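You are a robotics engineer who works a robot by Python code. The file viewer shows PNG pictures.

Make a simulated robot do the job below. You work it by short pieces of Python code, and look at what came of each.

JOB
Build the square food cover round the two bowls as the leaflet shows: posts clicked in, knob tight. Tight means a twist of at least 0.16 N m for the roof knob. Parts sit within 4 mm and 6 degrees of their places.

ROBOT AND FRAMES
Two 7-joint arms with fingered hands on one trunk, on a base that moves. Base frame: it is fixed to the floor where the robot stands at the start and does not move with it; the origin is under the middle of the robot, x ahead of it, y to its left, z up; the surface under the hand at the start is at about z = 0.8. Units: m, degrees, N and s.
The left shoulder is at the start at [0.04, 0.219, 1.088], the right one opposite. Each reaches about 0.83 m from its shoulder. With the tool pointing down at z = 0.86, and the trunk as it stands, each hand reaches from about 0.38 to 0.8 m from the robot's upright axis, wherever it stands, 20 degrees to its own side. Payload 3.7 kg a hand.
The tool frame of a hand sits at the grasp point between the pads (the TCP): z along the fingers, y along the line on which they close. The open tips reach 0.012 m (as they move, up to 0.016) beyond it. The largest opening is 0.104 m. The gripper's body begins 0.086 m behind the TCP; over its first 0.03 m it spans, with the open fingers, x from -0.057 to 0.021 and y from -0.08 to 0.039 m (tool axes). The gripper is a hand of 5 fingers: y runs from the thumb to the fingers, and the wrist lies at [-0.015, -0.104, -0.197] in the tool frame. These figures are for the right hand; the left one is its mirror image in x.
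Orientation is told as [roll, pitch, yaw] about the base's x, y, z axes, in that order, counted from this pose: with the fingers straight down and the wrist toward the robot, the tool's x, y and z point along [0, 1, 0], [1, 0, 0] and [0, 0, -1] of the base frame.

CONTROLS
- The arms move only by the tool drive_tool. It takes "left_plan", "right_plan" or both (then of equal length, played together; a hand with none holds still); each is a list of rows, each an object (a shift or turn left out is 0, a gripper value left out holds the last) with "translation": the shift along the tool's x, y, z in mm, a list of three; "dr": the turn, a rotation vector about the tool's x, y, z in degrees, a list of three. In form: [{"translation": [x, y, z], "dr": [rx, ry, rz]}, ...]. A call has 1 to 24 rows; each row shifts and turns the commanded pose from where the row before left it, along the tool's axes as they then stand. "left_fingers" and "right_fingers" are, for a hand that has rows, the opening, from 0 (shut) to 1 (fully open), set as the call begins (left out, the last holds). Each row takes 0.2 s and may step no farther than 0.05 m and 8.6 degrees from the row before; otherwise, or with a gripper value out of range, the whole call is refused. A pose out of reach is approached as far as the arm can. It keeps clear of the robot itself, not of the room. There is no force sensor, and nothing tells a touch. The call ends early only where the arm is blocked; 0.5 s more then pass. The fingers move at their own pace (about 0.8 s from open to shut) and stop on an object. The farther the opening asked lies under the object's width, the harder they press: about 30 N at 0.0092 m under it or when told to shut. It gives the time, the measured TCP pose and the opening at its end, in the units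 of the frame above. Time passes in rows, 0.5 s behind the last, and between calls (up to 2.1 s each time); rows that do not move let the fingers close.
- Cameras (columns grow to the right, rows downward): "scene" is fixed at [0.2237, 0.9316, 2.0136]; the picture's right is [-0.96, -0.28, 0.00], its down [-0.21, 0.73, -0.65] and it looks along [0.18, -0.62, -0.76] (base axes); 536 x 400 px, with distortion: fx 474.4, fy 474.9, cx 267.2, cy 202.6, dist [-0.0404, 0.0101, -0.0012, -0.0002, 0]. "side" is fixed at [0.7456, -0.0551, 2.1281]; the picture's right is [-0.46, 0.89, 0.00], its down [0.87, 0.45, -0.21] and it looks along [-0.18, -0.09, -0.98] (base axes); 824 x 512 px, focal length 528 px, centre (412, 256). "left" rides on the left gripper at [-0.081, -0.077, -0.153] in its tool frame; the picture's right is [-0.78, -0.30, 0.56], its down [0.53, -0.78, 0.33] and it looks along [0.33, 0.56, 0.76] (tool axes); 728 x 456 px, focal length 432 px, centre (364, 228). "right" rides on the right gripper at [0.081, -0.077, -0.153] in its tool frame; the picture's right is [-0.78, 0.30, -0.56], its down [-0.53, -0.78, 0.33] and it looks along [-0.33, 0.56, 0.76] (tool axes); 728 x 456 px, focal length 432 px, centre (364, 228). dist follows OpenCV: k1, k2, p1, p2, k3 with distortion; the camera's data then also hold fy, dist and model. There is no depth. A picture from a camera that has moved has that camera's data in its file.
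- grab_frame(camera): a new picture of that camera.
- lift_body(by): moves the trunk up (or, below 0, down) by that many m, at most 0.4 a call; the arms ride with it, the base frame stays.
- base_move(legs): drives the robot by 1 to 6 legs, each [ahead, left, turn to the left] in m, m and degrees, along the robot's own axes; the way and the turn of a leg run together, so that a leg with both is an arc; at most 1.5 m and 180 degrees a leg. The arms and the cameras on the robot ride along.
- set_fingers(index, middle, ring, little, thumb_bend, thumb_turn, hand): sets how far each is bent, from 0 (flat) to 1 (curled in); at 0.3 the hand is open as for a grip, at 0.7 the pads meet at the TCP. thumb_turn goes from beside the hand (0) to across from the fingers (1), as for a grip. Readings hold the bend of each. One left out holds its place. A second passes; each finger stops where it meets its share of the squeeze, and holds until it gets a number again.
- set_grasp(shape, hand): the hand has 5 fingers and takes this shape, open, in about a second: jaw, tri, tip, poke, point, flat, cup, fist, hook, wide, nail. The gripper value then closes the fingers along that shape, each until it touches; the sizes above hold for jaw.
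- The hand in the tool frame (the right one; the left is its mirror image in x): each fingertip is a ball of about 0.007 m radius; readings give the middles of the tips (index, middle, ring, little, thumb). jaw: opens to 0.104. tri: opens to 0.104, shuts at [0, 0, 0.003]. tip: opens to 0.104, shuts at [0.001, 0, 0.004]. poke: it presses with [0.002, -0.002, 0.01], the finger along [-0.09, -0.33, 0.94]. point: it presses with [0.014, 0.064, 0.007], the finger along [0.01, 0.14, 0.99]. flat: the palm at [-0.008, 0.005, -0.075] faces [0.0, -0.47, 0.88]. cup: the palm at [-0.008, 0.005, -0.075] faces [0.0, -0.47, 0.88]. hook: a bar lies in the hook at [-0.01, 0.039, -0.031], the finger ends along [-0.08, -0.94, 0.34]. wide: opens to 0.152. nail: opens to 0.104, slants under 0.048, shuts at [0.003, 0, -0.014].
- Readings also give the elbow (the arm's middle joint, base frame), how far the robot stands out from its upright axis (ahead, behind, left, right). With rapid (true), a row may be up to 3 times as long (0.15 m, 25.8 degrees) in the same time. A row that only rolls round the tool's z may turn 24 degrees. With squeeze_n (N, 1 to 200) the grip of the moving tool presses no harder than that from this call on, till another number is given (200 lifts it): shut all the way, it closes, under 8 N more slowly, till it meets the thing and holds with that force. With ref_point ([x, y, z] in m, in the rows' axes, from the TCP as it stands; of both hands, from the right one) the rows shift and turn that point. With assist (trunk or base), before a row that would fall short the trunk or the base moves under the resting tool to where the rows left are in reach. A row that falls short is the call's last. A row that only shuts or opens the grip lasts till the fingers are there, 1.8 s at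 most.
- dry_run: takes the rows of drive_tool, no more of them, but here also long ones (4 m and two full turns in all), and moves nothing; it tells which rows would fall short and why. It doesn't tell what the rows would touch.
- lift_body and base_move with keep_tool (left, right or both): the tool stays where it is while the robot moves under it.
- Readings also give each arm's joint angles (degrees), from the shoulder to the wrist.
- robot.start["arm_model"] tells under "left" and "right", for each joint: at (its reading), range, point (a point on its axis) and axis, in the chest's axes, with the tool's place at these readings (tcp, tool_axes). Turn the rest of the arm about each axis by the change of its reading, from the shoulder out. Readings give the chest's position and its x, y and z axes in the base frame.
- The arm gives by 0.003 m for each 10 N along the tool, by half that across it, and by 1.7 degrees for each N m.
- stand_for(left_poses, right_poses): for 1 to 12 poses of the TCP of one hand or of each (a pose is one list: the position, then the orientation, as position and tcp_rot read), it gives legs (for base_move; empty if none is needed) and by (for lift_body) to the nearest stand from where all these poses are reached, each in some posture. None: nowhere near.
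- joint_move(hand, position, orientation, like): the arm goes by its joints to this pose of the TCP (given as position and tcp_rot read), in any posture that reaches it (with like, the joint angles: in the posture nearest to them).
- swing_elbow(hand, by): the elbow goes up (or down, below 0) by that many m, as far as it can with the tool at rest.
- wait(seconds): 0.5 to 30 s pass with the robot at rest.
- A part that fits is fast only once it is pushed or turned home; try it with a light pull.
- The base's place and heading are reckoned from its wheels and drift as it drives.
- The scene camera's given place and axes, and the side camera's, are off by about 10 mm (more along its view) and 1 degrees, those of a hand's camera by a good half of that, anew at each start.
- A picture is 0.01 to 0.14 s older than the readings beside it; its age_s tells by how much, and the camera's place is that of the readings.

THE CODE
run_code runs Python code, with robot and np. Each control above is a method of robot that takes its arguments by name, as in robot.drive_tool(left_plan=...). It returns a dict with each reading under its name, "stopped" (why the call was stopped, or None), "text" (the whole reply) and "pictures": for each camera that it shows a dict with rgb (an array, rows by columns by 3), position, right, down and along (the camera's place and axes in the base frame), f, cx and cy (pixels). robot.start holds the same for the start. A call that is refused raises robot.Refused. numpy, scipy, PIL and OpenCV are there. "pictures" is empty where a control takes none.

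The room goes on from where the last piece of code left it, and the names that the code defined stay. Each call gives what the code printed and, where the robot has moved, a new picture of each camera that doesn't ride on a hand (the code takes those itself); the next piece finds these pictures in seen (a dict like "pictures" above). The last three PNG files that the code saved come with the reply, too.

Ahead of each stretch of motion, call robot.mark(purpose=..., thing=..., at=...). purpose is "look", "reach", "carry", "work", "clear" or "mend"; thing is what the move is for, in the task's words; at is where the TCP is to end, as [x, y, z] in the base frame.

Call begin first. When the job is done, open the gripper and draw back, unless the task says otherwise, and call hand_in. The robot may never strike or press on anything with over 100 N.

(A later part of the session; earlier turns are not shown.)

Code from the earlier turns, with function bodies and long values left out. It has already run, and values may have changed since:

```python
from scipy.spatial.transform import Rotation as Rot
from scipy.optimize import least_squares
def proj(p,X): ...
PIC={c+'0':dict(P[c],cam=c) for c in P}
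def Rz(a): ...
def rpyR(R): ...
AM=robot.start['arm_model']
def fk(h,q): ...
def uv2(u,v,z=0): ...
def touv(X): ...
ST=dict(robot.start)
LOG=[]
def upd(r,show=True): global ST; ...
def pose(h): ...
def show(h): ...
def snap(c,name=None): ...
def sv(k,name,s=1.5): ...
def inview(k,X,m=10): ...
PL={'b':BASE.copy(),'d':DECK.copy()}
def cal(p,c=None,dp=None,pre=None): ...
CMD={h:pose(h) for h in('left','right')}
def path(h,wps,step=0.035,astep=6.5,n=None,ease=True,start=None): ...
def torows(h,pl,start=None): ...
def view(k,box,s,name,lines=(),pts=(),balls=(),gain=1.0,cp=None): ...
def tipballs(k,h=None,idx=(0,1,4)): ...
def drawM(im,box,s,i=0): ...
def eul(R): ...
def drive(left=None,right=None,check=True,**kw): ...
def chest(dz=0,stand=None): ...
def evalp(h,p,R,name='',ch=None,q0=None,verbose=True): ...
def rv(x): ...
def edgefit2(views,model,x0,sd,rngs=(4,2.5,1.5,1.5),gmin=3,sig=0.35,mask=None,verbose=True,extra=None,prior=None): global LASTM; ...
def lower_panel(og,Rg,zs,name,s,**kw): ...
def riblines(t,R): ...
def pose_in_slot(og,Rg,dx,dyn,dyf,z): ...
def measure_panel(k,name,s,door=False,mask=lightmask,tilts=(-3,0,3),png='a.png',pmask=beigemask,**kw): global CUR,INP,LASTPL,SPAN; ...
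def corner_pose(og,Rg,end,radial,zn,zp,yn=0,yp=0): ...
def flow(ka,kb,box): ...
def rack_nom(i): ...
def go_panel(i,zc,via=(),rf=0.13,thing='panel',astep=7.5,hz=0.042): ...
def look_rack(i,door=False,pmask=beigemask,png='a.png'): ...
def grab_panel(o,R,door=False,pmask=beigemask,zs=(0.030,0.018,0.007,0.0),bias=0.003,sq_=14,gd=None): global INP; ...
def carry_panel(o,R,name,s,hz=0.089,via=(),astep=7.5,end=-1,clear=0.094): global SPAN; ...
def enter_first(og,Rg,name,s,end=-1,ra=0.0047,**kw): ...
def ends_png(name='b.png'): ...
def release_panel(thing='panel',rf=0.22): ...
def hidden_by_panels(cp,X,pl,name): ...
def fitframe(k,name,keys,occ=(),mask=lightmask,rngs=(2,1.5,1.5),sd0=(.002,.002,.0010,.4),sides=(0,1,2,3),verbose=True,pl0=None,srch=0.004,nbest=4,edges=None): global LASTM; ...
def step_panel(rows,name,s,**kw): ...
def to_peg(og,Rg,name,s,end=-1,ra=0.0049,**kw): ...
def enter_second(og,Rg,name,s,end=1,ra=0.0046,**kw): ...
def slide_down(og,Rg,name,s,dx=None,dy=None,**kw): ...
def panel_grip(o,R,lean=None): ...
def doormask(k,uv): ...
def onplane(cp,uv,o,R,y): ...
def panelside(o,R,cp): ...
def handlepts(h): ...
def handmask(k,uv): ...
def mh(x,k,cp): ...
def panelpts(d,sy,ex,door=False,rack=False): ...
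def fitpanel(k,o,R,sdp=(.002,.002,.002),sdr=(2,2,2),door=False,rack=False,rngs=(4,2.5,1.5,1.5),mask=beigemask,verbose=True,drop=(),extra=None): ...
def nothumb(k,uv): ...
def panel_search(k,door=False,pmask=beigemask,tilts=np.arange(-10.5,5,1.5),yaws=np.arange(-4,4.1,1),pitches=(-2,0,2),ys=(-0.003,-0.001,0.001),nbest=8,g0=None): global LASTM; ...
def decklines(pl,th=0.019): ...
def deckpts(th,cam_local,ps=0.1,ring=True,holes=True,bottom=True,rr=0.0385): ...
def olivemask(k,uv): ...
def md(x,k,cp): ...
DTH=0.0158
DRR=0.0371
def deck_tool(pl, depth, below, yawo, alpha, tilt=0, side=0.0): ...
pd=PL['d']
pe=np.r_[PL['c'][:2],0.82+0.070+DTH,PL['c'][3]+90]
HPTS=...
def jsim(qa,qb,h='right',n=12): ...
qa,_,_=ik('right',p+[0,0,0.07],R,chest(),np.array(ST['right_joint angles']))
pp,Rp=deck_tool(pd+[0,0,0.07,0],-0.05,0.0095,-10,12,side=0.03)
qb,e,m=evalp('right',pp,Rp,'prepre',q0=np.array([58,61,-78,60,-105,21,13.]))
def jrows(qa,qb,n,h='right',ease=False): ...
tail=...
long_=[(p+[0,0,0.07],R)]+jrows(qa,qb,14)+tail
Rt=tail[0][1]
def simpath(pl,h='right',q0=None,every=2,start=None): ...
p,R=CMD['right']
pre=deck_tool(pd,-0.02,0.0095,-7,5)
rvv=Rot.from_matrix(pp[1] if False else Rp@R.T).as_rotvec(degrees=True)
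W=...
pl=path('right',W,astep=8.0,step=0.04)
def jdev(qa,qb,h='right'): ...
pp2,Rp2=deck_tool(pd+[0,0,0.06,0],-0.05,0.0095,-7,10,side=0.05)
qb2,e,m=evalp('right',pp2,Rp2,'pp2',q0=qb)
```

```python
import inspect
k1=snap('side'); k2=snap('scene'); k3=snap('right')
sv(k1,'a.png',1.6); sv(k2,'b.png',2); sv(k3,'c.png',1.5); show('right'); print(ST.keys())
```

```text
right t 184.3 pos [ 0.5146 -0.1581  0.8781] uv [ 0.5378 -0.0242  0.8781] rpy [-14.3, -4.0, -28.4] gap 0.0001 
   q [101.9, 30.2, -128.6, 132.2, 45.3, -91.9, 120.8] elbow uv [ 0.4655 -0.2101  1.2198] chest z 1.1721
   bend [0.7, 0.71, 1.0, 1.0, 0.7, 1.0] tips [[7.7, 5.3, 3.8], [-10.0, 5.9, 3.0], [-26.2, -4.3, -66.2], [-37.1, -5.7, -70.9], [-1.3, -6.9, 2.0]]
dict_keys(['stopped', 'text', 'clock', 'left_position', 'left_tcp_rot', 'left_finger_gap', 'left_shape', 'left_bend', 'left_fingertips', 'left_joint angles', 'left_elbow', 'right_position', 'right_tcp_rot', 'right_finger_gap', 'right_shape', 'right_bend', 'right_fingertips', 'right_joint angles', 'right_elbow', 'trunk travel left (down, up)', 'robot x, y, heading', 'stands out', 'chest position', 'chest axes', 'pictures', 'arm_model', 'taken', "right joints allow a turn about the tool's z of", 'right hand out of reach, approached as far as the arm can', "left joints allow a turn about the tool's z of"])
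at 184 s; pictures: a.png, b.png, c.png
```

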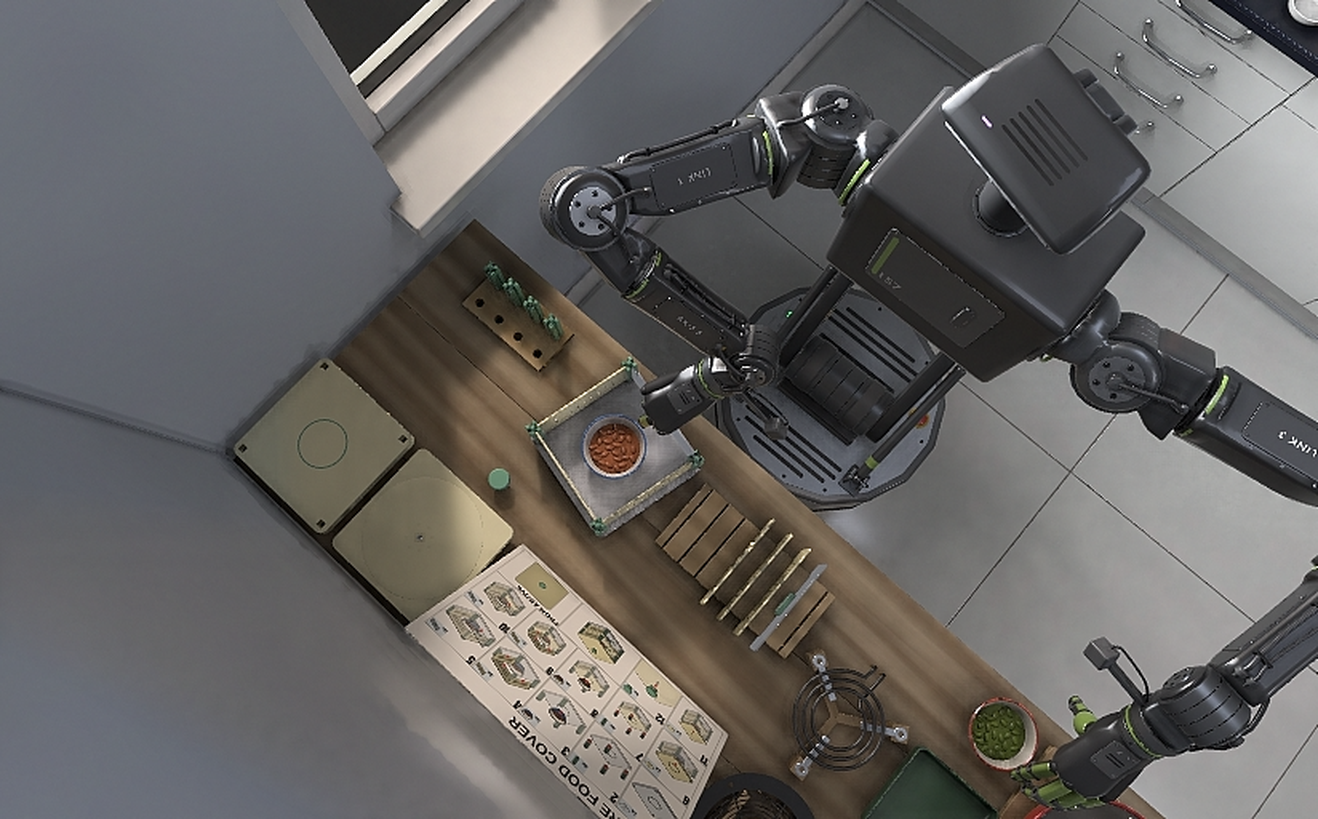

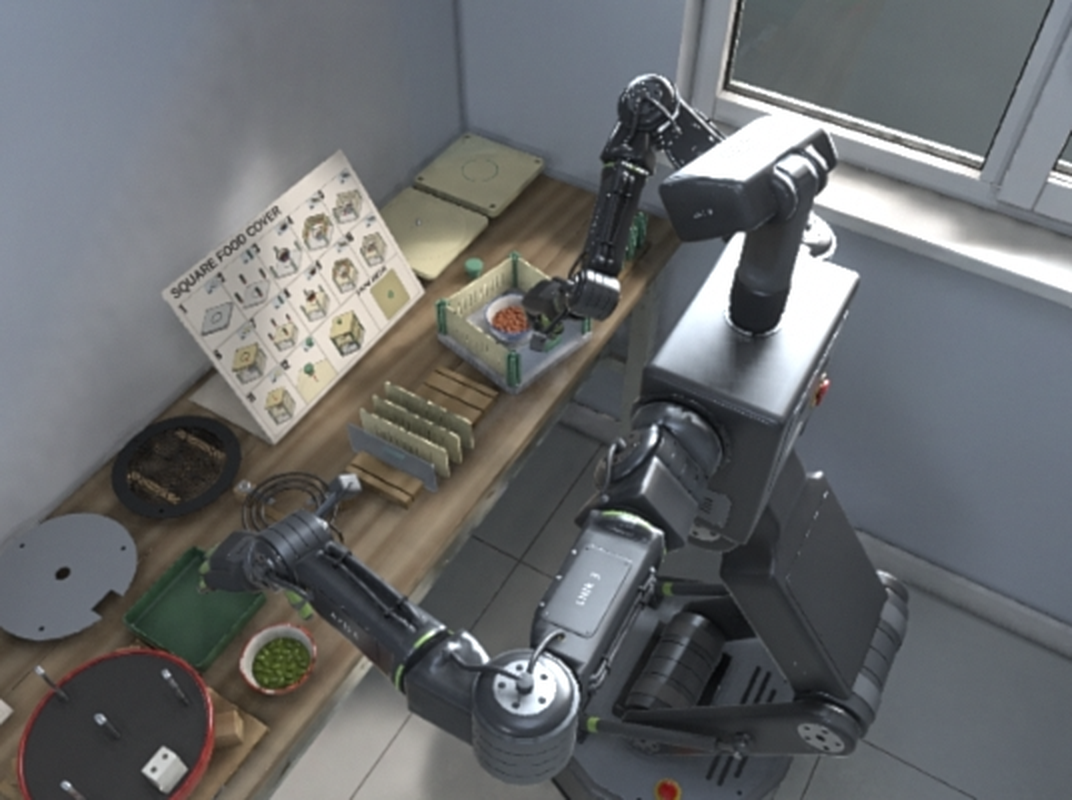

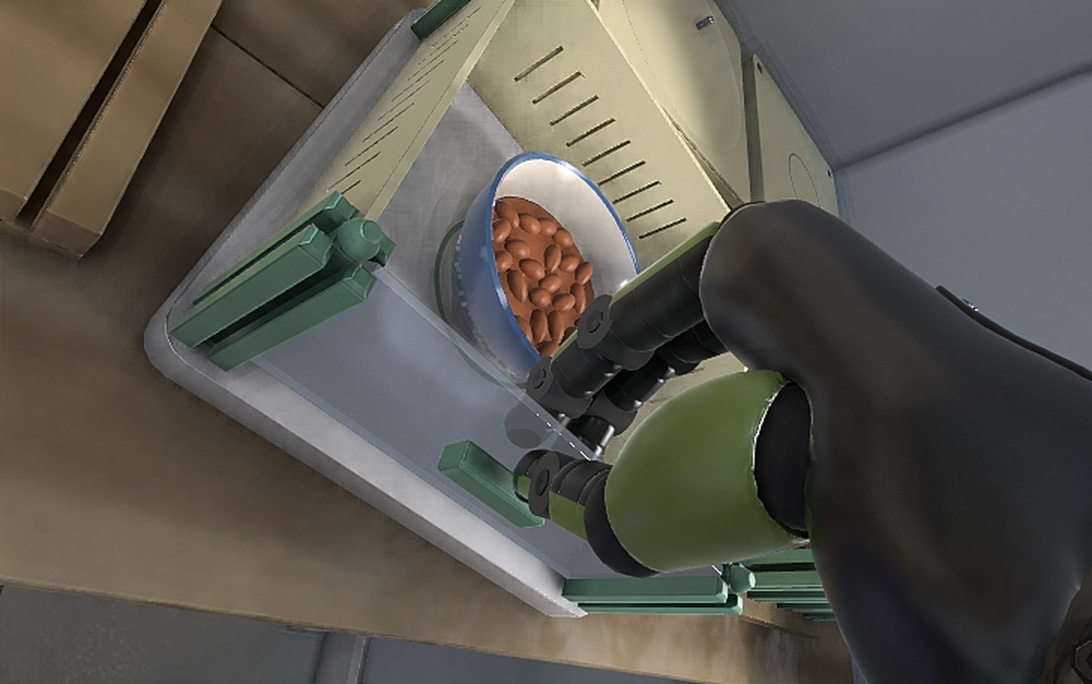

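```python
p,R=CMD['right']; print(touv(p),rpyR(R),rpyR(Rp2),touv(pp2))
print(Rot.from_matrix(Rp2@R.T).as_rotvec(degrees=True), rvv)
pre=deck_tool(PL['d'],-0.02,0.0095,-7,5); print('pre',touv(pre[0]),rpyR(pre[1])); gr=deck_tool(PL['d'],0.03,0.0095,-7,5); print('grip',touv(gr[0]))
def Rf(f): return rv(np.array(rvv)*f)@R
wp=[(np.r_[p[:2],0.925],R),(uv2(0.58,-0.03,0.97),Rf(0.12)),(uv2(0.67,-0.07,1.0),Rf(0.36)),(uv2(0.694,-0.092,1.0),Rf(0.5))]
pl=path('right',wp,step=0.036,astep=7.5); print(len(pl))
qa=simpath(pl)
qb,_,_=evalp('right',pp2,Rp2,'pp2',q0=qb2)
print(jdev(qa,qb)); jsim(qa,qb,n=16)
print(robot.dry_run(right_plan=torows('right',pl))['text'])
```

```text
[ 0.5388 -0.025   0.8766] [-14.2839  -4.2208 -28.6382] [ -0.      80.     157.9797] [ 0.7665 -0.3456  0.9166]
[-98.5878  65.7949 130.2854] [-93.6953  66.8205 130.7126]
pre [ 0.7925 -0.3954  0.8567] [  0.      85.     157.9797]
grip [ 0.8425 -0.3959  0.8567]
14
0 e 0.0 [ 105   32 -127  133   48  -92  118] tcp [ 0.539 -0.025  0.9  ] minz 0.887 cam [0.484 0.109 1.022] wrist [0.43 0.04 1.09] elbow [ 0.46 -0.22  1.23]
2 e 0.0 [ 113   32 -123  133   56  -91  104] tcp [ 0.552 -0.026  0.95 ] minz 0.939 cam [0.484 0.112 1.061] wrist [0.44 0.04 1.13] elbow [ 0.45 -0.22  1.27]
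4 e 0.0 [ 117   31 -124  127   58  -86   83] tcp [ 0.588 -0.032  0.974] minz 0.965 cam [0.499 0.107 1.067] wrist [0.48 0.04 1.15] elbow [ 0.44 -0.21  1.29]
6 e 0.0 [ 119   31 -126  121   58  -81   63] tcp [ 0.625 -0.045  0.99 ] minz 0.977 cam [0.514 0.088 1.066] wrist [0.51 0.04 1.16] elbow [ 0.44 -0.21  1.3 ]
8 e 0.0 [ 120   32 -128  115   56  -75   44] tcp [ 0.658 -0.062  0.999] minz 0.982 cam [0.526 0.058 1.062] wrist [0.54 0.02 1.17] elbow [ 0.44 -0.22  1.3 ]
10 e 0.0 [ 119   33 -130  113   54  -71   27] tcp [ 0.68  -0.077  1.   ] minz 0.979 cam [0.529 0.024 1.054] wrist [0.55 0.01 1.16] elbow [ 0.43 -0.22  1.3 ]
12 e 0.0 [ 119   34 -130  112   52  -68   13] tcp [ 0.692 -0.09   1.   ] minz 0.974 cam [ 0.528 -0.009  1.049] wrist [ 0.56 -0.    1.15] elbow [ 0.43 -0.23  1.29]
13 e 0.0 [ 118   35 -130  112   52  -68    9] tcp [ 0.694 -0.092  1.   ] minz 0.973 cam [ 0.528 -0.016  1.049] wrist [ 0.56 -0.    1.15] elbow [ 0.43 -0.23  1.29]
right pp2        e=  0.0 margin   44 (J5) [  61   68  -73   82 -120   40   32] elbow [ 0.31 -0.35  1.11] wrist [ 0.59 -0.31  1.05]
(np.float64(0.161), np.float64(0.0))
0.0 tcp [ 0.694 -0.092  1.   ] minz 0.973 minv -0.128 cam [ 0.528 -0.016  1.049] elbow [ 0.43 -0.23  1.29]
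0.07 tcp [ 0.733 -0.066  1.011] minz 0.99 minv -0.106 cam [ 0.553 -0.016  1.041] elbow [ 0.43 -0.24  1.27]
0.13 tcp [ 0.765 -0.044  1.028] minz 1.013 minv -0.087 cam [ 0.577 -0.018  1.036] elbow [ 0.43 -0.25  1.25]
0.2 tcp [ 0.788 -0.028  1.047] minz 1.032 minv -0.072 cam [ 0.6   -0.024  1.032] elbow [ 0.43 -0.26  1.24]
0.27 tcp [ 0.805 -0.017  1.066] minz 1.029 minv -0.062 cam [ 0.62  -0.034  1.029] elbow [ 0.43 -0.27  1.22]
0.33 tcp [ 0.814 -0.011  1.081] minz 1.025 minv -0.06 cam [ 0.637 -0.049  1.025] elbow [ 0.42 -0.28  1.2 ]
0.4 tcp [ 0.819 -0.01   1.09 ] minz 1.021 minv -0.078 cam [ 0.652 -0.069  1.021] elbow [ 0.41 -0.29  1.19]
0.47 tcp [ 0.82  -0.015  1.091] minz 1.016 minv -0.098 cam [ 0.664 -0.093  1.016] elbow [ 0.41 -0.3   1.17]
0.53 tcp [ 0.819 -0.026  1.083] minz 1.011 minv -0.122 cam [ 0.673 -0.122  1.011] elbow [ 0.4  -0.3   1.16]
0.6 tcp [ 0.818 -0.043  1.067] minz 1.005 minv -0.156 cam [ 0.679 -0.156  1.005] elbow [ 0.39 -0.31  1.15]
0.67 tcp [ 0.816 -0.068  1.044] minz 0.994 minv -0.194 cam [ 0.681 -0.194  1.   ] elbow [ 0.37 -0.32  1.14]
0.73 tcp [ 0.813 -0.104  1.015] minz 0.965 minv -0.235 cam [ 0.678 -0.235  0.996] elbow [ 0.36 -0.33  1.13]
0.8 tcp [ 0.809 -0.149  0.984] minz 0.937 minv -0.279 cam [ 0.671 -0.279  0.995] elbow [ 0.35 -0.33  1.13]
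0.87 tcp [ 0.801 -0.206  0.955] minz 0.913 minv -0.323 cam [ 0.658 -0.323  0.998] elbow [ 0.34 -0.34  1.12]
0.93 tcp [ 0.787 -0.272  0.931] minz 0.886 minv -0.367 cam [ 0.641 -0.367  1.006] elbow [ 0.32 -0.35  1.12]
1.0 tcp [ 0.766 -0.346  0.917] minz 0.871 minv -0.408 cam [ 0.62  -0.408  1.019] elbow [ 0.31 -0.35  1.11]
every row is in reach
right fingertips at the last pose, as now bent (base frame): [[0.648, -0.261, 0.99], [0.66, -0.264, 1.003], [0.648, -0.212, 1.052], [0.652, -0.211, 1.063], [0.645, -0.267, 1.004]]
at 184 s; pictures: scene, side
```

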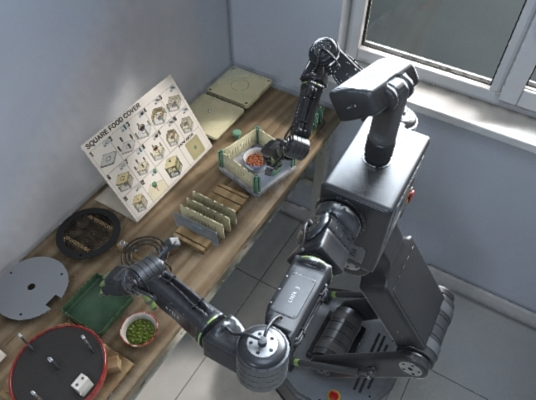

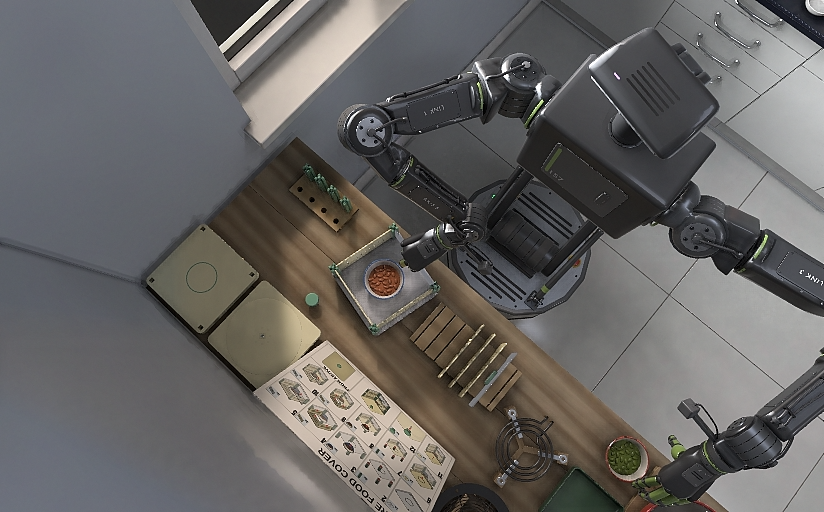

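```python
k=release_panel('door'); LEAN=0; GD=0.013
p,R=CMD['right']
robot.mark(purpose='reach',thing='deck',at=list(gr[0]))
wp=[(np.r_[p[:2],0.925],R),(uv2(0.58,-0.03,0.97),Rf(0.12)),(uv2(0.67,-0.07,1.0),Rf(0.36)),(uv2(0.694,-0.092,1.0),Rf(0.5))]
pl=path('right',wp,step=0.036,astep=7.5)
drive(right=pl); show('right')
qa=np.array(ST['right_joint angles']); print(jdev(qa,qb)); jsim(qa,qb,n=10)
ks=snap('side'); view(ks,(300,200,470,360),6,'a.png')
```

```text
right 2 rows; meas-cmd mm [-1.4  2.   0.8] deg [0.18 0.15 0.24] gap 0.0243 elbow [ 0.47  -0.214  1.222]
right 14 rows; meas-cmd mm [0.4 0.8 0.5] deg [0.   0.   0.21] gap 0.0243 elbow [ 0.436 -0.244  1.278]
right t 189.3 pos [ 0.6493 -0.262   1.0005] uv [ 0.6942 -0.0911  1.0005] rpy [-58.1, 30.1, 31.8] gap 0.0243 
   q [115.2, 37.3, -125.1, 112.7, 50.4, -71.2, 6.9] elbow uv [ 0.4359 -0.2438  1.2775] chest z 1.1719
   bend [0.61, 0.61, 0.95, 0.96, 0.6, 1.0] tips [[9.0, 18.1, 4.0], [-8.5, 18.7, 3.7], [-24.8, -6.8, -54.9], [-36.2, -7.8, -62.4], [0.4, -20.0, 3.4]]
(np.float64(0.167), np.float64(0.0))
0.0 tcp [ 0.692 -0.089  1.004] minz 0.977 minv -0.125 cam [ 0.525 -0.013  1.052] elbow [ 0.43 -0.24  1.27]
0.11 tcp [ 0.755 -0.055  1.028] minz 1.013 minv -0.096 cam [ 0.569 -0.016  1.04 ] elbow [ 0.43 -0.25  1.25]
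0.22 tcp [ 0.796 -0.032  1.063] minz 1.034 minv -0.077 cam [ 0.609 -0.029  1.034] elbow [ 0.42 -0.27  1.22]
0.33 tcp [ 0.816 -0.022  1.092] minz 1.029 minv -0.068 cam [ 0.64  -0.053  1.029] elbow [ 0.42 -0.28  1.2 ]
0.44 tcp [ 0.822 -0.024  1.103] minz 1.022 minv -0.095 cam [ 0.663 -0.089  1.022] elbow [ 0.4  -0.3   1.17]
0.56 tcp [ 0.821 -0.039  1.089] minz 1.013 minv -0.137 cam [ 0.677 -0.137  1.013] elbow [ 0.39 -0.31  1.15]
0.67 tcp [ 0.817 -0.074  1.052] minz 1.0 minv -0.197 cam [ 0.682 -0.197  1.003] elbow [ 0.37 -0.32  1.14]
0.78 tcp [ 0.811 -0.135  1.   ] minz 0.95 minv -0.266 cam [ 0.674 -0.266  0.997] elbow [ 0.35 -0.33  1.13]
0.89 tcp [ 0.797 -0.227  0.949] minz 0.906 minv -0.338 cam [ 0.653 -0.338  1.001] elbow [ 0.33 -0.34  1.12]
1.0 tcp [ 0.767 -0.344  0.916] minz 0.87 minv -0.406 cam [ 0.62  -0.406  1.019] elbow [ 0.31 -0.35  1.11]
at 189 s; pictures: scene, side, a.png
```

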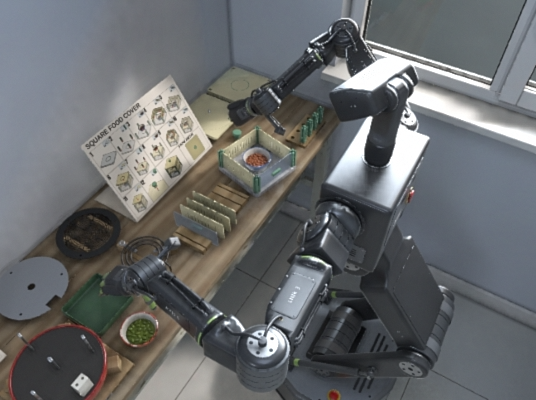

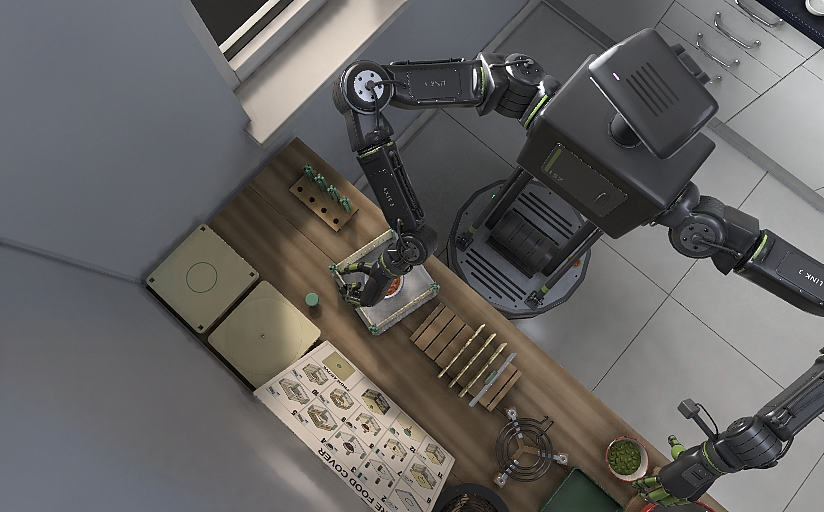

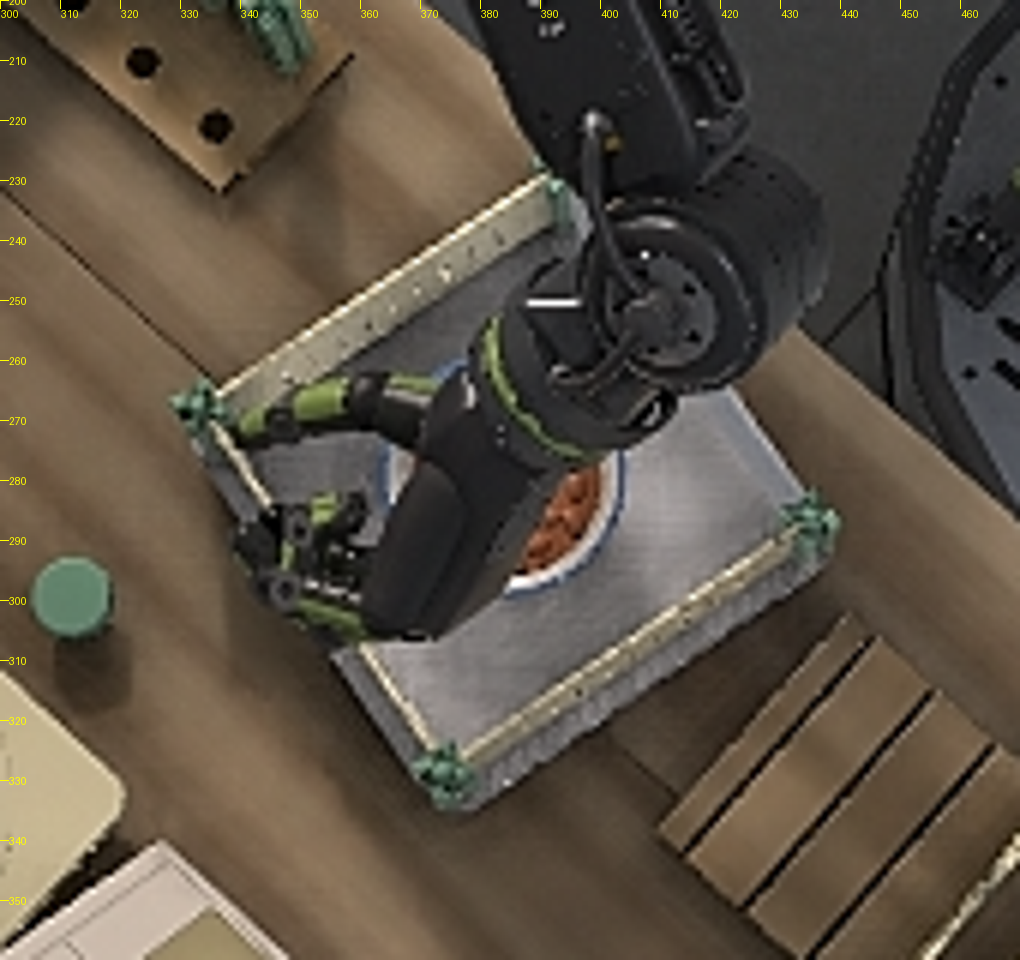

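```python
r=upd(robot.joint_move(hand='right',position=[float(x) for x in pp2],orientation=[float(x) for x in rpyR(Rp2)],like=[float(x) for x in qb])); print(r['text'][:600])
CMD['right']=pose('right'); show('right')
k=snap('right'); kd=k
view(k,(0,0,728,456),1.8,'a.png',lines=decklines(PL['d'],DTH),gain=1.3)
```

```text
clock: 193.7
left_position: [0.6943, 0.4727, 1.002]
left_tcp_rot: [0.0, 0.1, -14.1]
left_finger_gap: 0.1037
left_shape: jaw
left_bend: [0.3, 0.3, 0.3, 0.3, 0.3, 0.97]
left_fingertips: [[-0.0056, 0.0579, 0.0029], [0.0119, 0.0594, 0.0039], [0.0274, 0.0591, 0.0005], [0.0433, 0.0577, -0.0185], [0.0001, -0.0589, 0.0015]]
left_joint angles: [41.8, 102.2, -44.1, 110.5, 88.5, -49.3, 15.7]
left_elbow: [0.3248, 0.6234, 1.2197]
right_position: [0.6551, -0.5274, 0.9163]
right_tcp_rot: [0.9, 80.0, 159.0]
right_finger_gap: 0.0243
right_shape: tri
right_bend: [0.61, 0.61, 0.95, 0.96, 0.6, 1.0]
right_fingerti
right t 193.7 pos [ 0.6551 -0.5274  0.9163] uv [ 0.7663 -0.3466  0.9163] rpy [0.9, 80.0, 159.0] gap 0.0243 
   q [59.9, 68.8, -71.0, 82.5, -121.3, 40.5, 32.4] elbow uv [ 0.3099 -0.354   1.1126] chest z 1.1707
   bend [0.61, 0.61, 0.95, 0.96, 0.6, 1.0] tips [[9.0, 18.1, 4.0], [-8.5, 18.7, 3.7], [-24.8, -6.8, -54.9], [-36.2, -7.8, -62.4], [0.4, -20.0, 3.4]]
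at 194 s; pictures: scene, side, a.png
```

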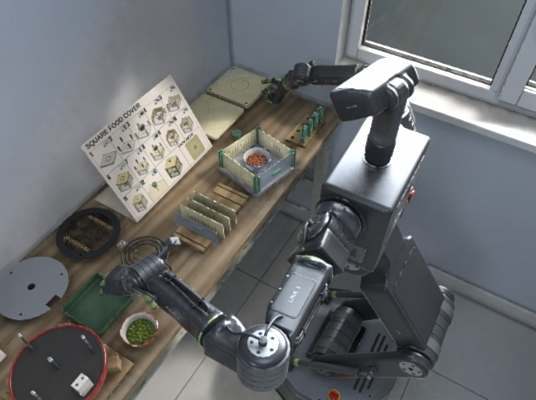

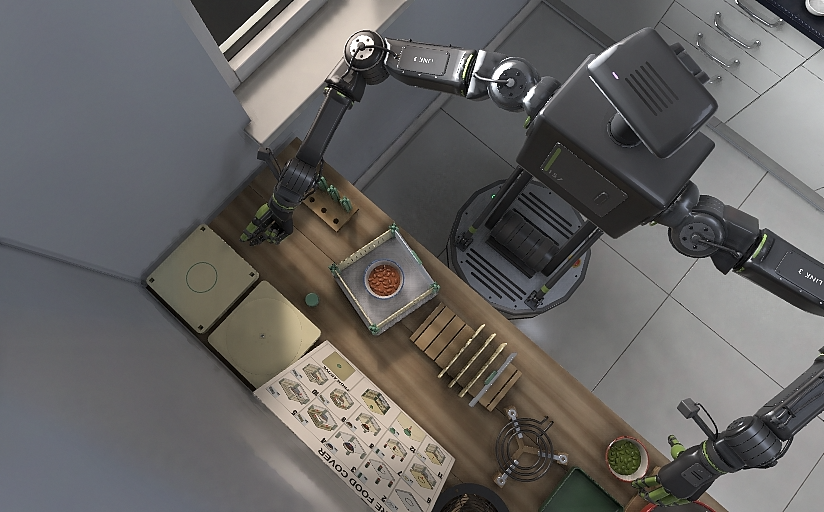

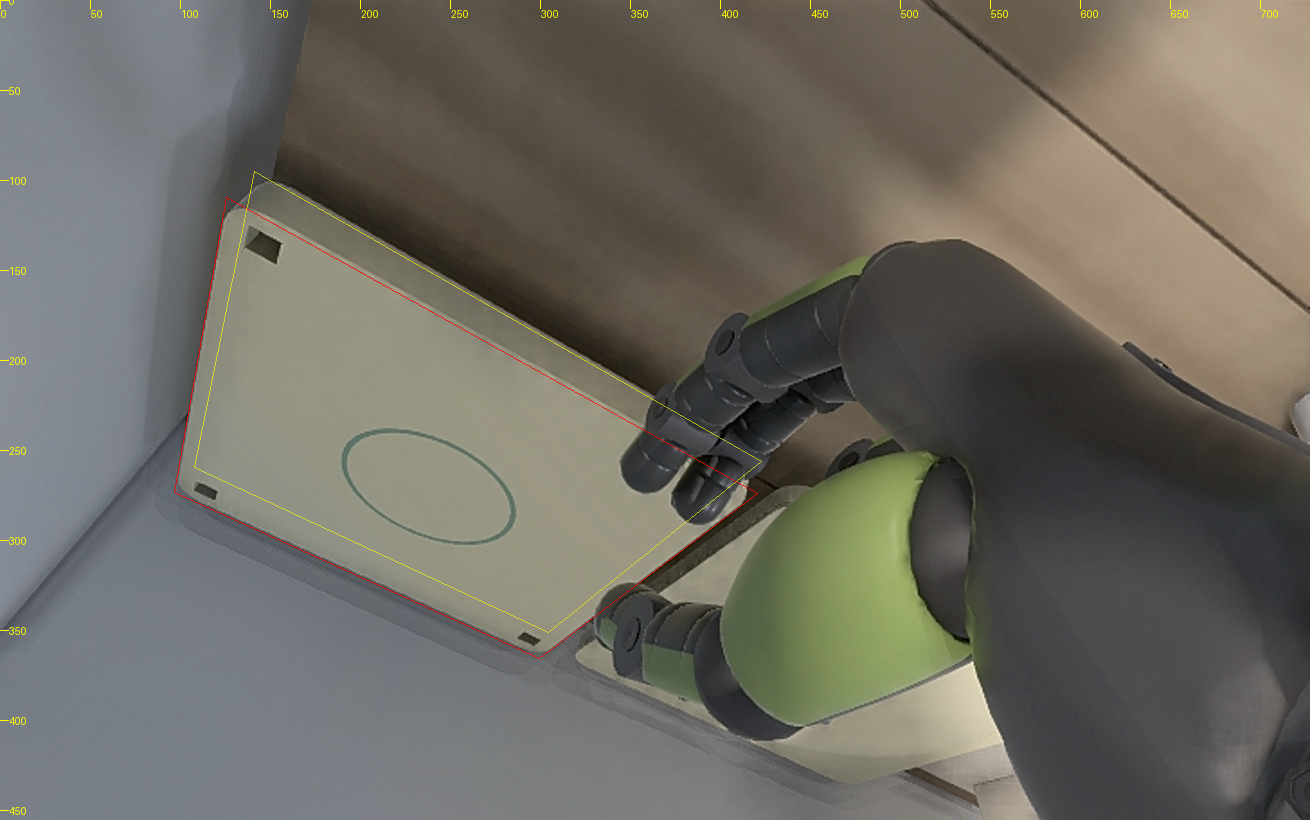

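```python
def fitdeck(k,pl0,R0=None,sdp=(.003,.003,.002),sdr=(0.1,0.1,1),rngs=(5,3,2,1.5),verbose=True,mask=olivemask,keepf=None,th=None):
    cp=cal(PIC[k]); R0=Rz(pl0[3]) if R0 is None else R0; c0=np.array(pl0[:3])
    A,D,tag=deckpts(th or DTH,R0.T@(cp['position']-c0),rr=DRR)
    keep=inview(k,c0+A@R0.T,4) if False else np.ones(len(A),bool)
    U=proj(cp,c0+A@R0.T); H_,W_=PIC[k]['rgb'].shape[:2]; keep=(U[:,0]>8)&(U[:,0]<W_-8)&(U[:,1]>8)&(U[:,1]<H_-8)
    if keepf is not None: keep&=keepf(A,tag,U)
    A,D,tag=A[keep],D[keep],tag[keep]
    def m(x,k,cp):
        R=rv(x[3:6])@R0; return c0+x[:3]+A@R.T,D@R.T,tag=='ring'
    x,cv,sc=edgefit2([(k,cp)],m,np.zeros(6),list(sdp)+list(sdr),rngs=rngs,mask=mask,verbose=verbose)
    if verbose: print('  deck d',(x[:3]*1000).round(1),x[3:].round(2),'sd',(cv[:3]*1000).round(2),cv[3:].round(2),'score',round(sc))
    return c0+x[:3],rv(x[3:6])@R0,sc
def dlines(c,R,th=None):
    th=th or DTH; S=np.array([[1,1,0],[1,-1,0],[-1,-1,0],[-1,1,0],[1,1,0]])*0.1
    return [c+S@R.T,(c+(S-[0,0,th])@R.T,(255,255,0,160))]
c,R,sc=fitdeck(k,PL['d'])
print(touv(c),eul(R))
box=(80,80,460,380); im=view(k,box,3.5,None,lines=dlines(c,R),gain=1.3); drawM(im,box,3.5).save('a.png')
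c2,R2,sc=fitdeck(k,PL['d'],sdr=(1,1,1)); print(touv(c2),eul(R2))
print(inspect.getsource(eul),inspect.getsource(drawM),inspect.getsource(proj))
```

```text
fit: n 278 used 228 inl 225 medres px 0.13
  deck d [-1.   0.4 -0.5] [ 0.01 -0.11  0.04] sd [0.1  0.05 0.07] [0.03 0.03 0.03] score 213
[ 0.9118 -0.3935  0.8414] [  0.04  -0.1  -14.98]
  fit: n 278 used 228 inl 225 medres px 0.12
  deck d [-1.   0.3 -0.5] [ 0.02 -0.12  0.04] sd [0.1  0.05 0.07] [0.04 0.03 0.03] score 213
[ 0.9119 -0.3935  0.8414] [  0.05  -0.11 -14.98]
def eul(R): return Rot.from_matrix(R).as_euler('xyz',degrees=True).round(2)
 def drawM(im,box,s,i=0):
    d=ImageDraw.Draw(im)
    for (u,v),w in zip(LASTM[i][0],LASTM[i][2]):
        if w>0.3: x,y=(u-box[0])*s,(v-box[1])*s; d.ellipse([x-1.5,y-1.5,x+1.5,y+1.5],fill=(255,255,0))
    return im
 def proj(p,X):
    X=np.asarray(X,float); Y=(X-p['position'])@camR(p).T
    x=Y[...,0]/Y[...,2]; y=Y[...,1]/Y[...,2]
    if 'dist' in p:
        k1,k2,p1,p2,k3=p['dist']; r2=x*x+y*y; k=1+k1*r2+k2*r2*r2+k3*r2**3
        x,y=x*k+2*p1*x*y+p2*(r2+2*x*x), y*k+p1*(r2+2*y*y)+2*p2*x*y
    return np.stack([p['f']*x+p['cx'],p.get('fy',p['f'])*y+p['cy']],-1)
at 194 s; pictures: a.png
```

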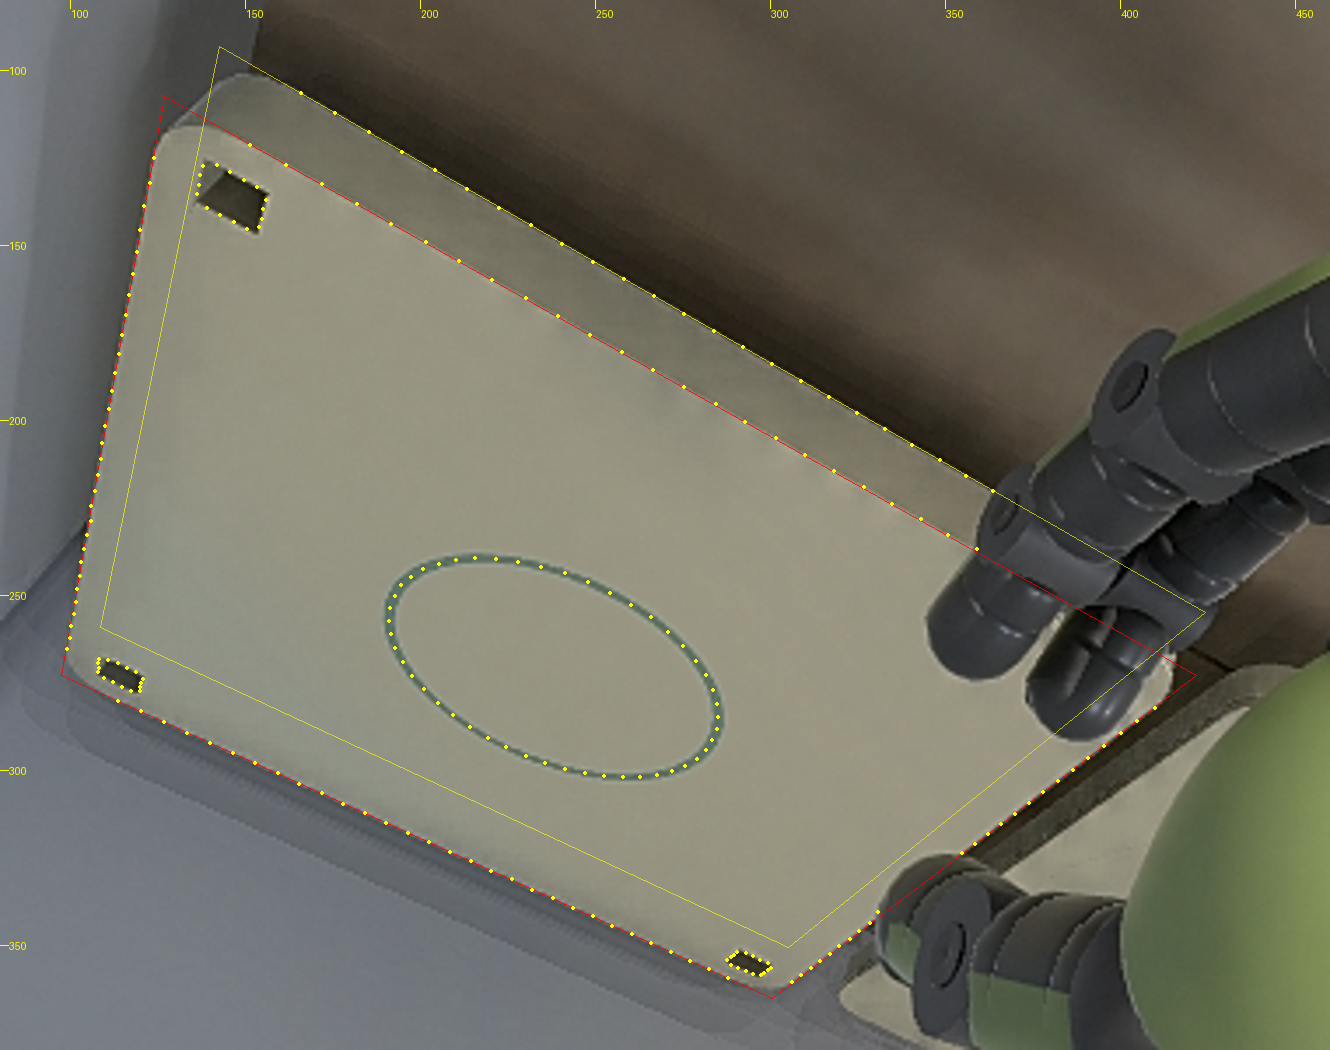

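```python
PL['d']=np.r_[c,eul(R)[2]]
r=upd(robot.set_fingers(index=0.44,middle=0.44,ring=0.44,little=0.44,thumb_bend=0.5,thumb_turn=1.0,hand='right')); show('right')
D_=[(l['right_bend'][4],l['right_bend'][5],*(np.array(l['right_fingertips'][4])*1000)) for l in LOG if 'right_bend' in l]
D_=np.array(D_); 
for b in np.arange(0.1,0.9,0.05):
    m=(np.abs(D_[:,0]-b)<0.025)
    if m.any(): print(round(b,2),m.sum(),D_[m].mean(0).round(2))
k=snap('right'); view(k,(250,100,600,420),3.5,'a.png',lines=dlines(c,R),balls=tipballs(k,idx=(0,1,2,3,4)),gain=1.4)
```

```text
right t 195.7 pos [ 0.6554 -0.5269  0.9161] uv [ 0.7664 -0.346   0.9161] rpy [0.8, 80.0, 158.7] gap 0.06 
   q [59.9, 68.7, -71.0, 82.5, -121.4, 40.5, 32.6] elbow uv [ 0.3099 -0.354   1.1126] chest z 1.1707
   bend [0.44, 0.44, 0.78, 0.81, 0.49, 1.0] tips [[6.0, 40.9, 4.0], [-10.5, 39.7, 3.6], [-27.6, 4.8, -27.7], [-39.4, 0.7, -38.8], [0.7, -34.0, 2.9]]
0.1 1 [  0.08   1.    -0.4  -67.    -2.7 ]
0.3 6 [  0.3    0.97  -0.2  -58.88   1.83]
0.35 6 [  0.34   0.98  -0.08 -55.42   2.98]
0.5 6 [  0.49   1.    -0.03 -34.77   2.6 ]
0.55 6 [  0.55   1.     0.27 -28.07   3.02]
0.6 16 [  0.6    1.     0.12 -20.42   2.83]
0.65 43 [  0.65   1.     0.44 -12.2    2.4 ]
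0.7 31 [ 0.7   1.   -0.59 -5.47  2.02]
at 196 s; pictures: scene, side, a.png
```

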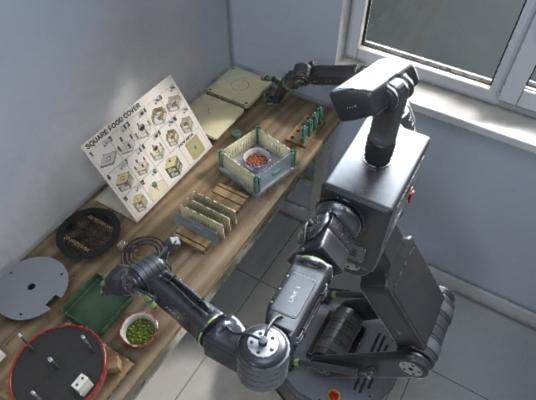

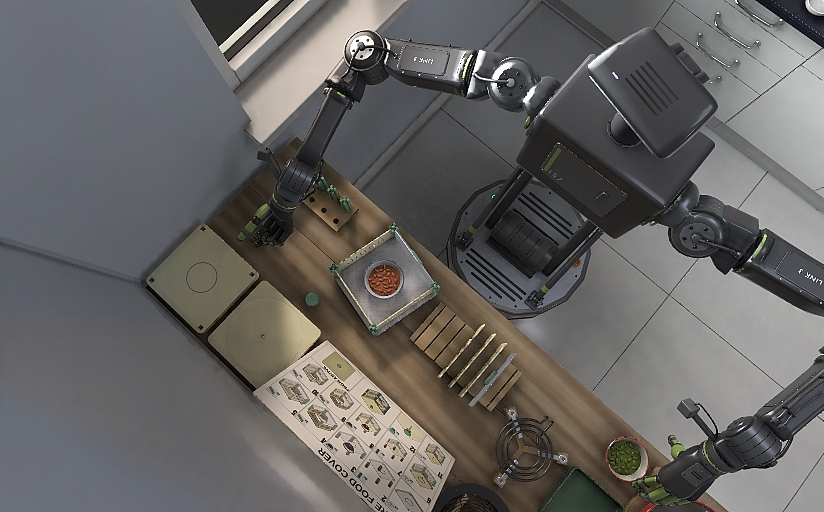

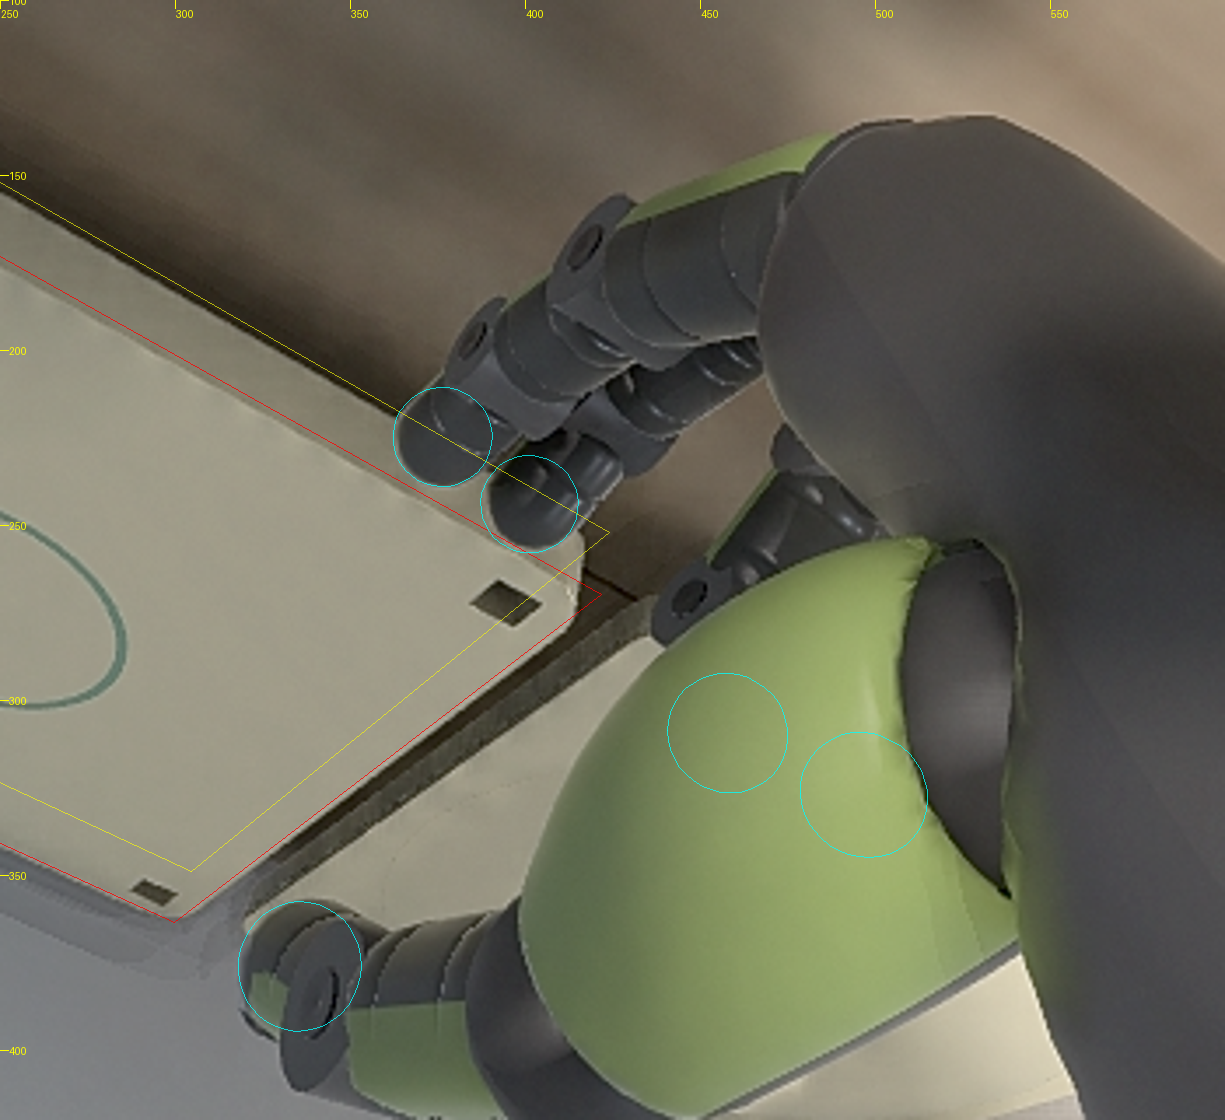

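```python
k=snap('right'); show('right'); print(r['text'][-900:])
view(k,(250,100,600,420),3.5,'a.png',lines=dlines(c,R),balls=tipballs(k,idx=(0,1,2,3,4)),gain=1.4)
```

```text
right t 195.7 pos [ 0.6554 -0.5269  0.9161] uv [ 0.7664 -0.346   0.9161] rpy [0.8, 80.0, 158.7] gap 0.06 
   q [59.9, 68.7, -71.0, 82.5, -121.4, 40.5, 32.6] elbow uv [ 0.3099 -0.354   1.1126] chest z 1.1707
   bend [0.44, 0.44, 0.78, 0.81, 0.49, 1.0] tips [[6.0, 40.9, 4.0], [-10.5, 39.7, 3.6], [-27.6, 4.8, -27.7], [-39.4, 0.7, -38.8], [0.7, -34.0, 2.9]]
, [0.0119, 0.0594, 0.0039], [0.0274, 0.0591, 0.0005], [0.0433, 0.0577, -0.0185], [0.0001, -0.0589, 0.0015]]
left_joint angles: [41.8, 102.2, -44.1, 110.5, 88.5, -49.3, 15.7]
left_elbow: [0.3248, 0.6234, 1.2197]
right_position: [0.6554, -0.5269, 0.9161]
right_tcp_rot: [0.8, 80.0, 158.7]
right_finger_gap: 0.06
right_shape: fingers
right_bend: [0.44, 0.44, 0.78, 0.81, 0.49, 1.0]
right_fingertips: [[0.006, 0.0409, 0.004], [-0.0105, 0.0397, 0.0036], [-0.0276, 0.0048, -0.0277], [-0.0394, 0.0007, -0.0388], [0.0007, -0.034, 0.0029]]
right_joint angles: [59.9, 68.7, -71.0, 82.5, -121.4, 40.5, 32.6]
right_elbow: [0.2114, -0.4203, 1.1126]
trunk travel left (down, up): [-0.409, 0.063]
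robot x, y, heading: [0.1798, 0.1072, -14.1]
stands out: [0.636, 0.338, 0.594, 0.571]
chest position: [0.1804, 0.1097, 1.1707]
chest axes: [[0.9702, -0.2423, -0.0011], [0.2423, 0.9702, -0.0001], [0.0011, -0.0001, 1.0]]
at 196 s; pictures: a.png
```

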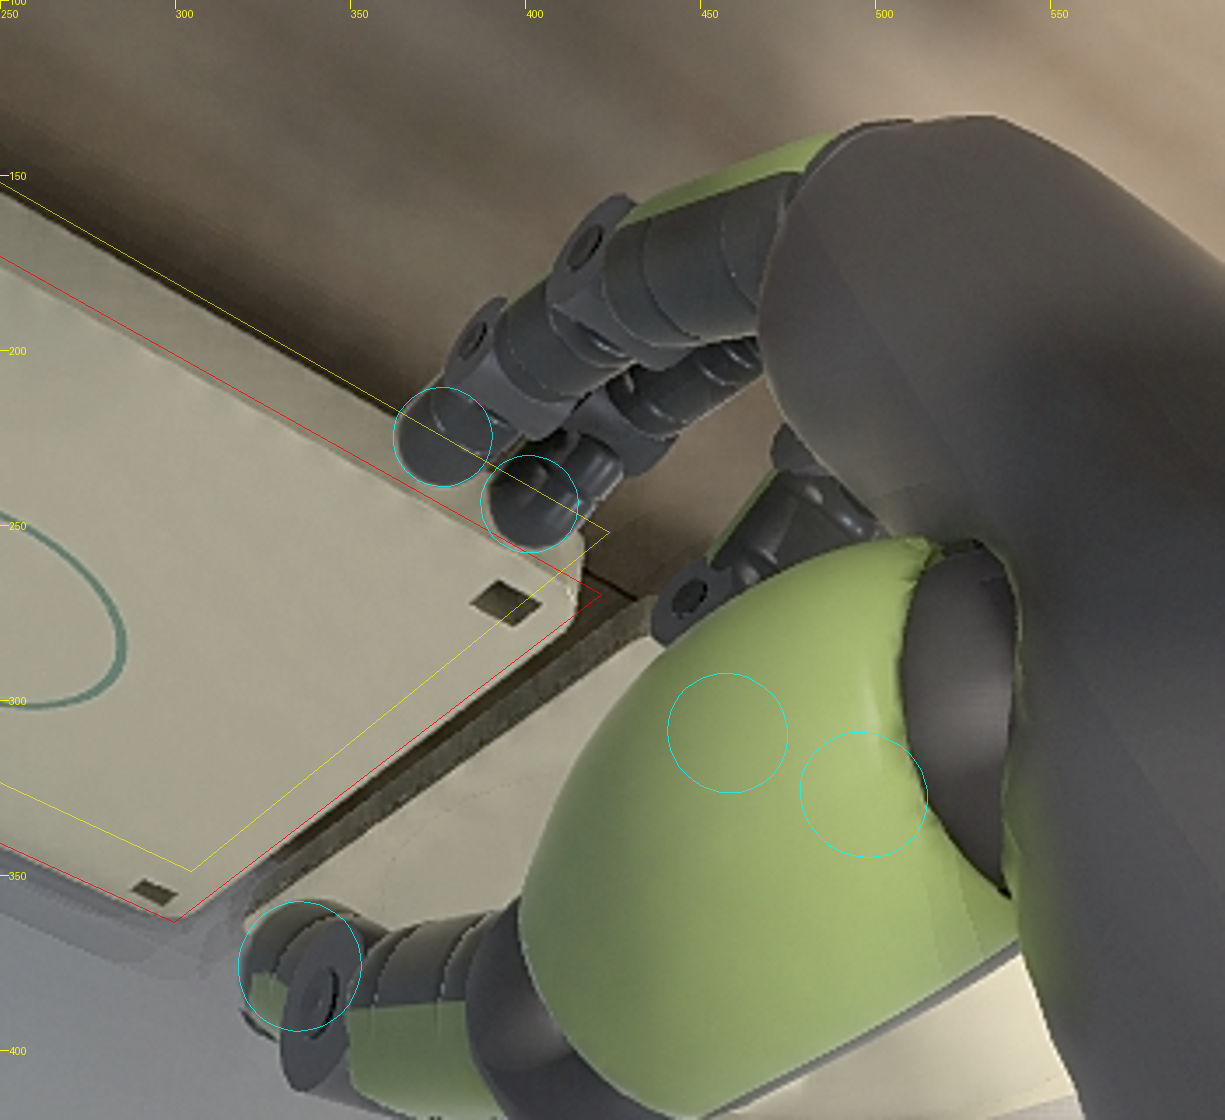

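```python
r=upd(robot.set_fingers(ring=0.44,little=0.44,hand='right')); show('right')
k=snap('right'); view(k,(250,100,600,420),3.5,'a.png',lines=dlines(c,R),balls=tipballs(k,idx=(0,1,2,3,4)),gain=1.4)
```

```text
right t 197.0 pos [ 0.6555 -0.5272  0.9161] uv [ 0.7666 -0.3463  0.9161] rpy [0.8, 80.0, 158.7] gap 0.06 
   q [59.9, 68.7, -71.0, 82.5, -121.4, 40.5, 32.6] elbow uv [ 0.3099 -0.354   1.1126] chest z 1.1707
   bend [0.44, 0.44, 0.69, 0.77, 0.53, 1.0] tips [[6.0, 40.9, 4.0], [-10.5, 39.7, 3.6], [-27.3, 21.1, -15.3], [-37.7, 3.7, -30.7], [0.7, -34.0, 2.9]]
at 197 s; pictures: scene, side, a.png
```

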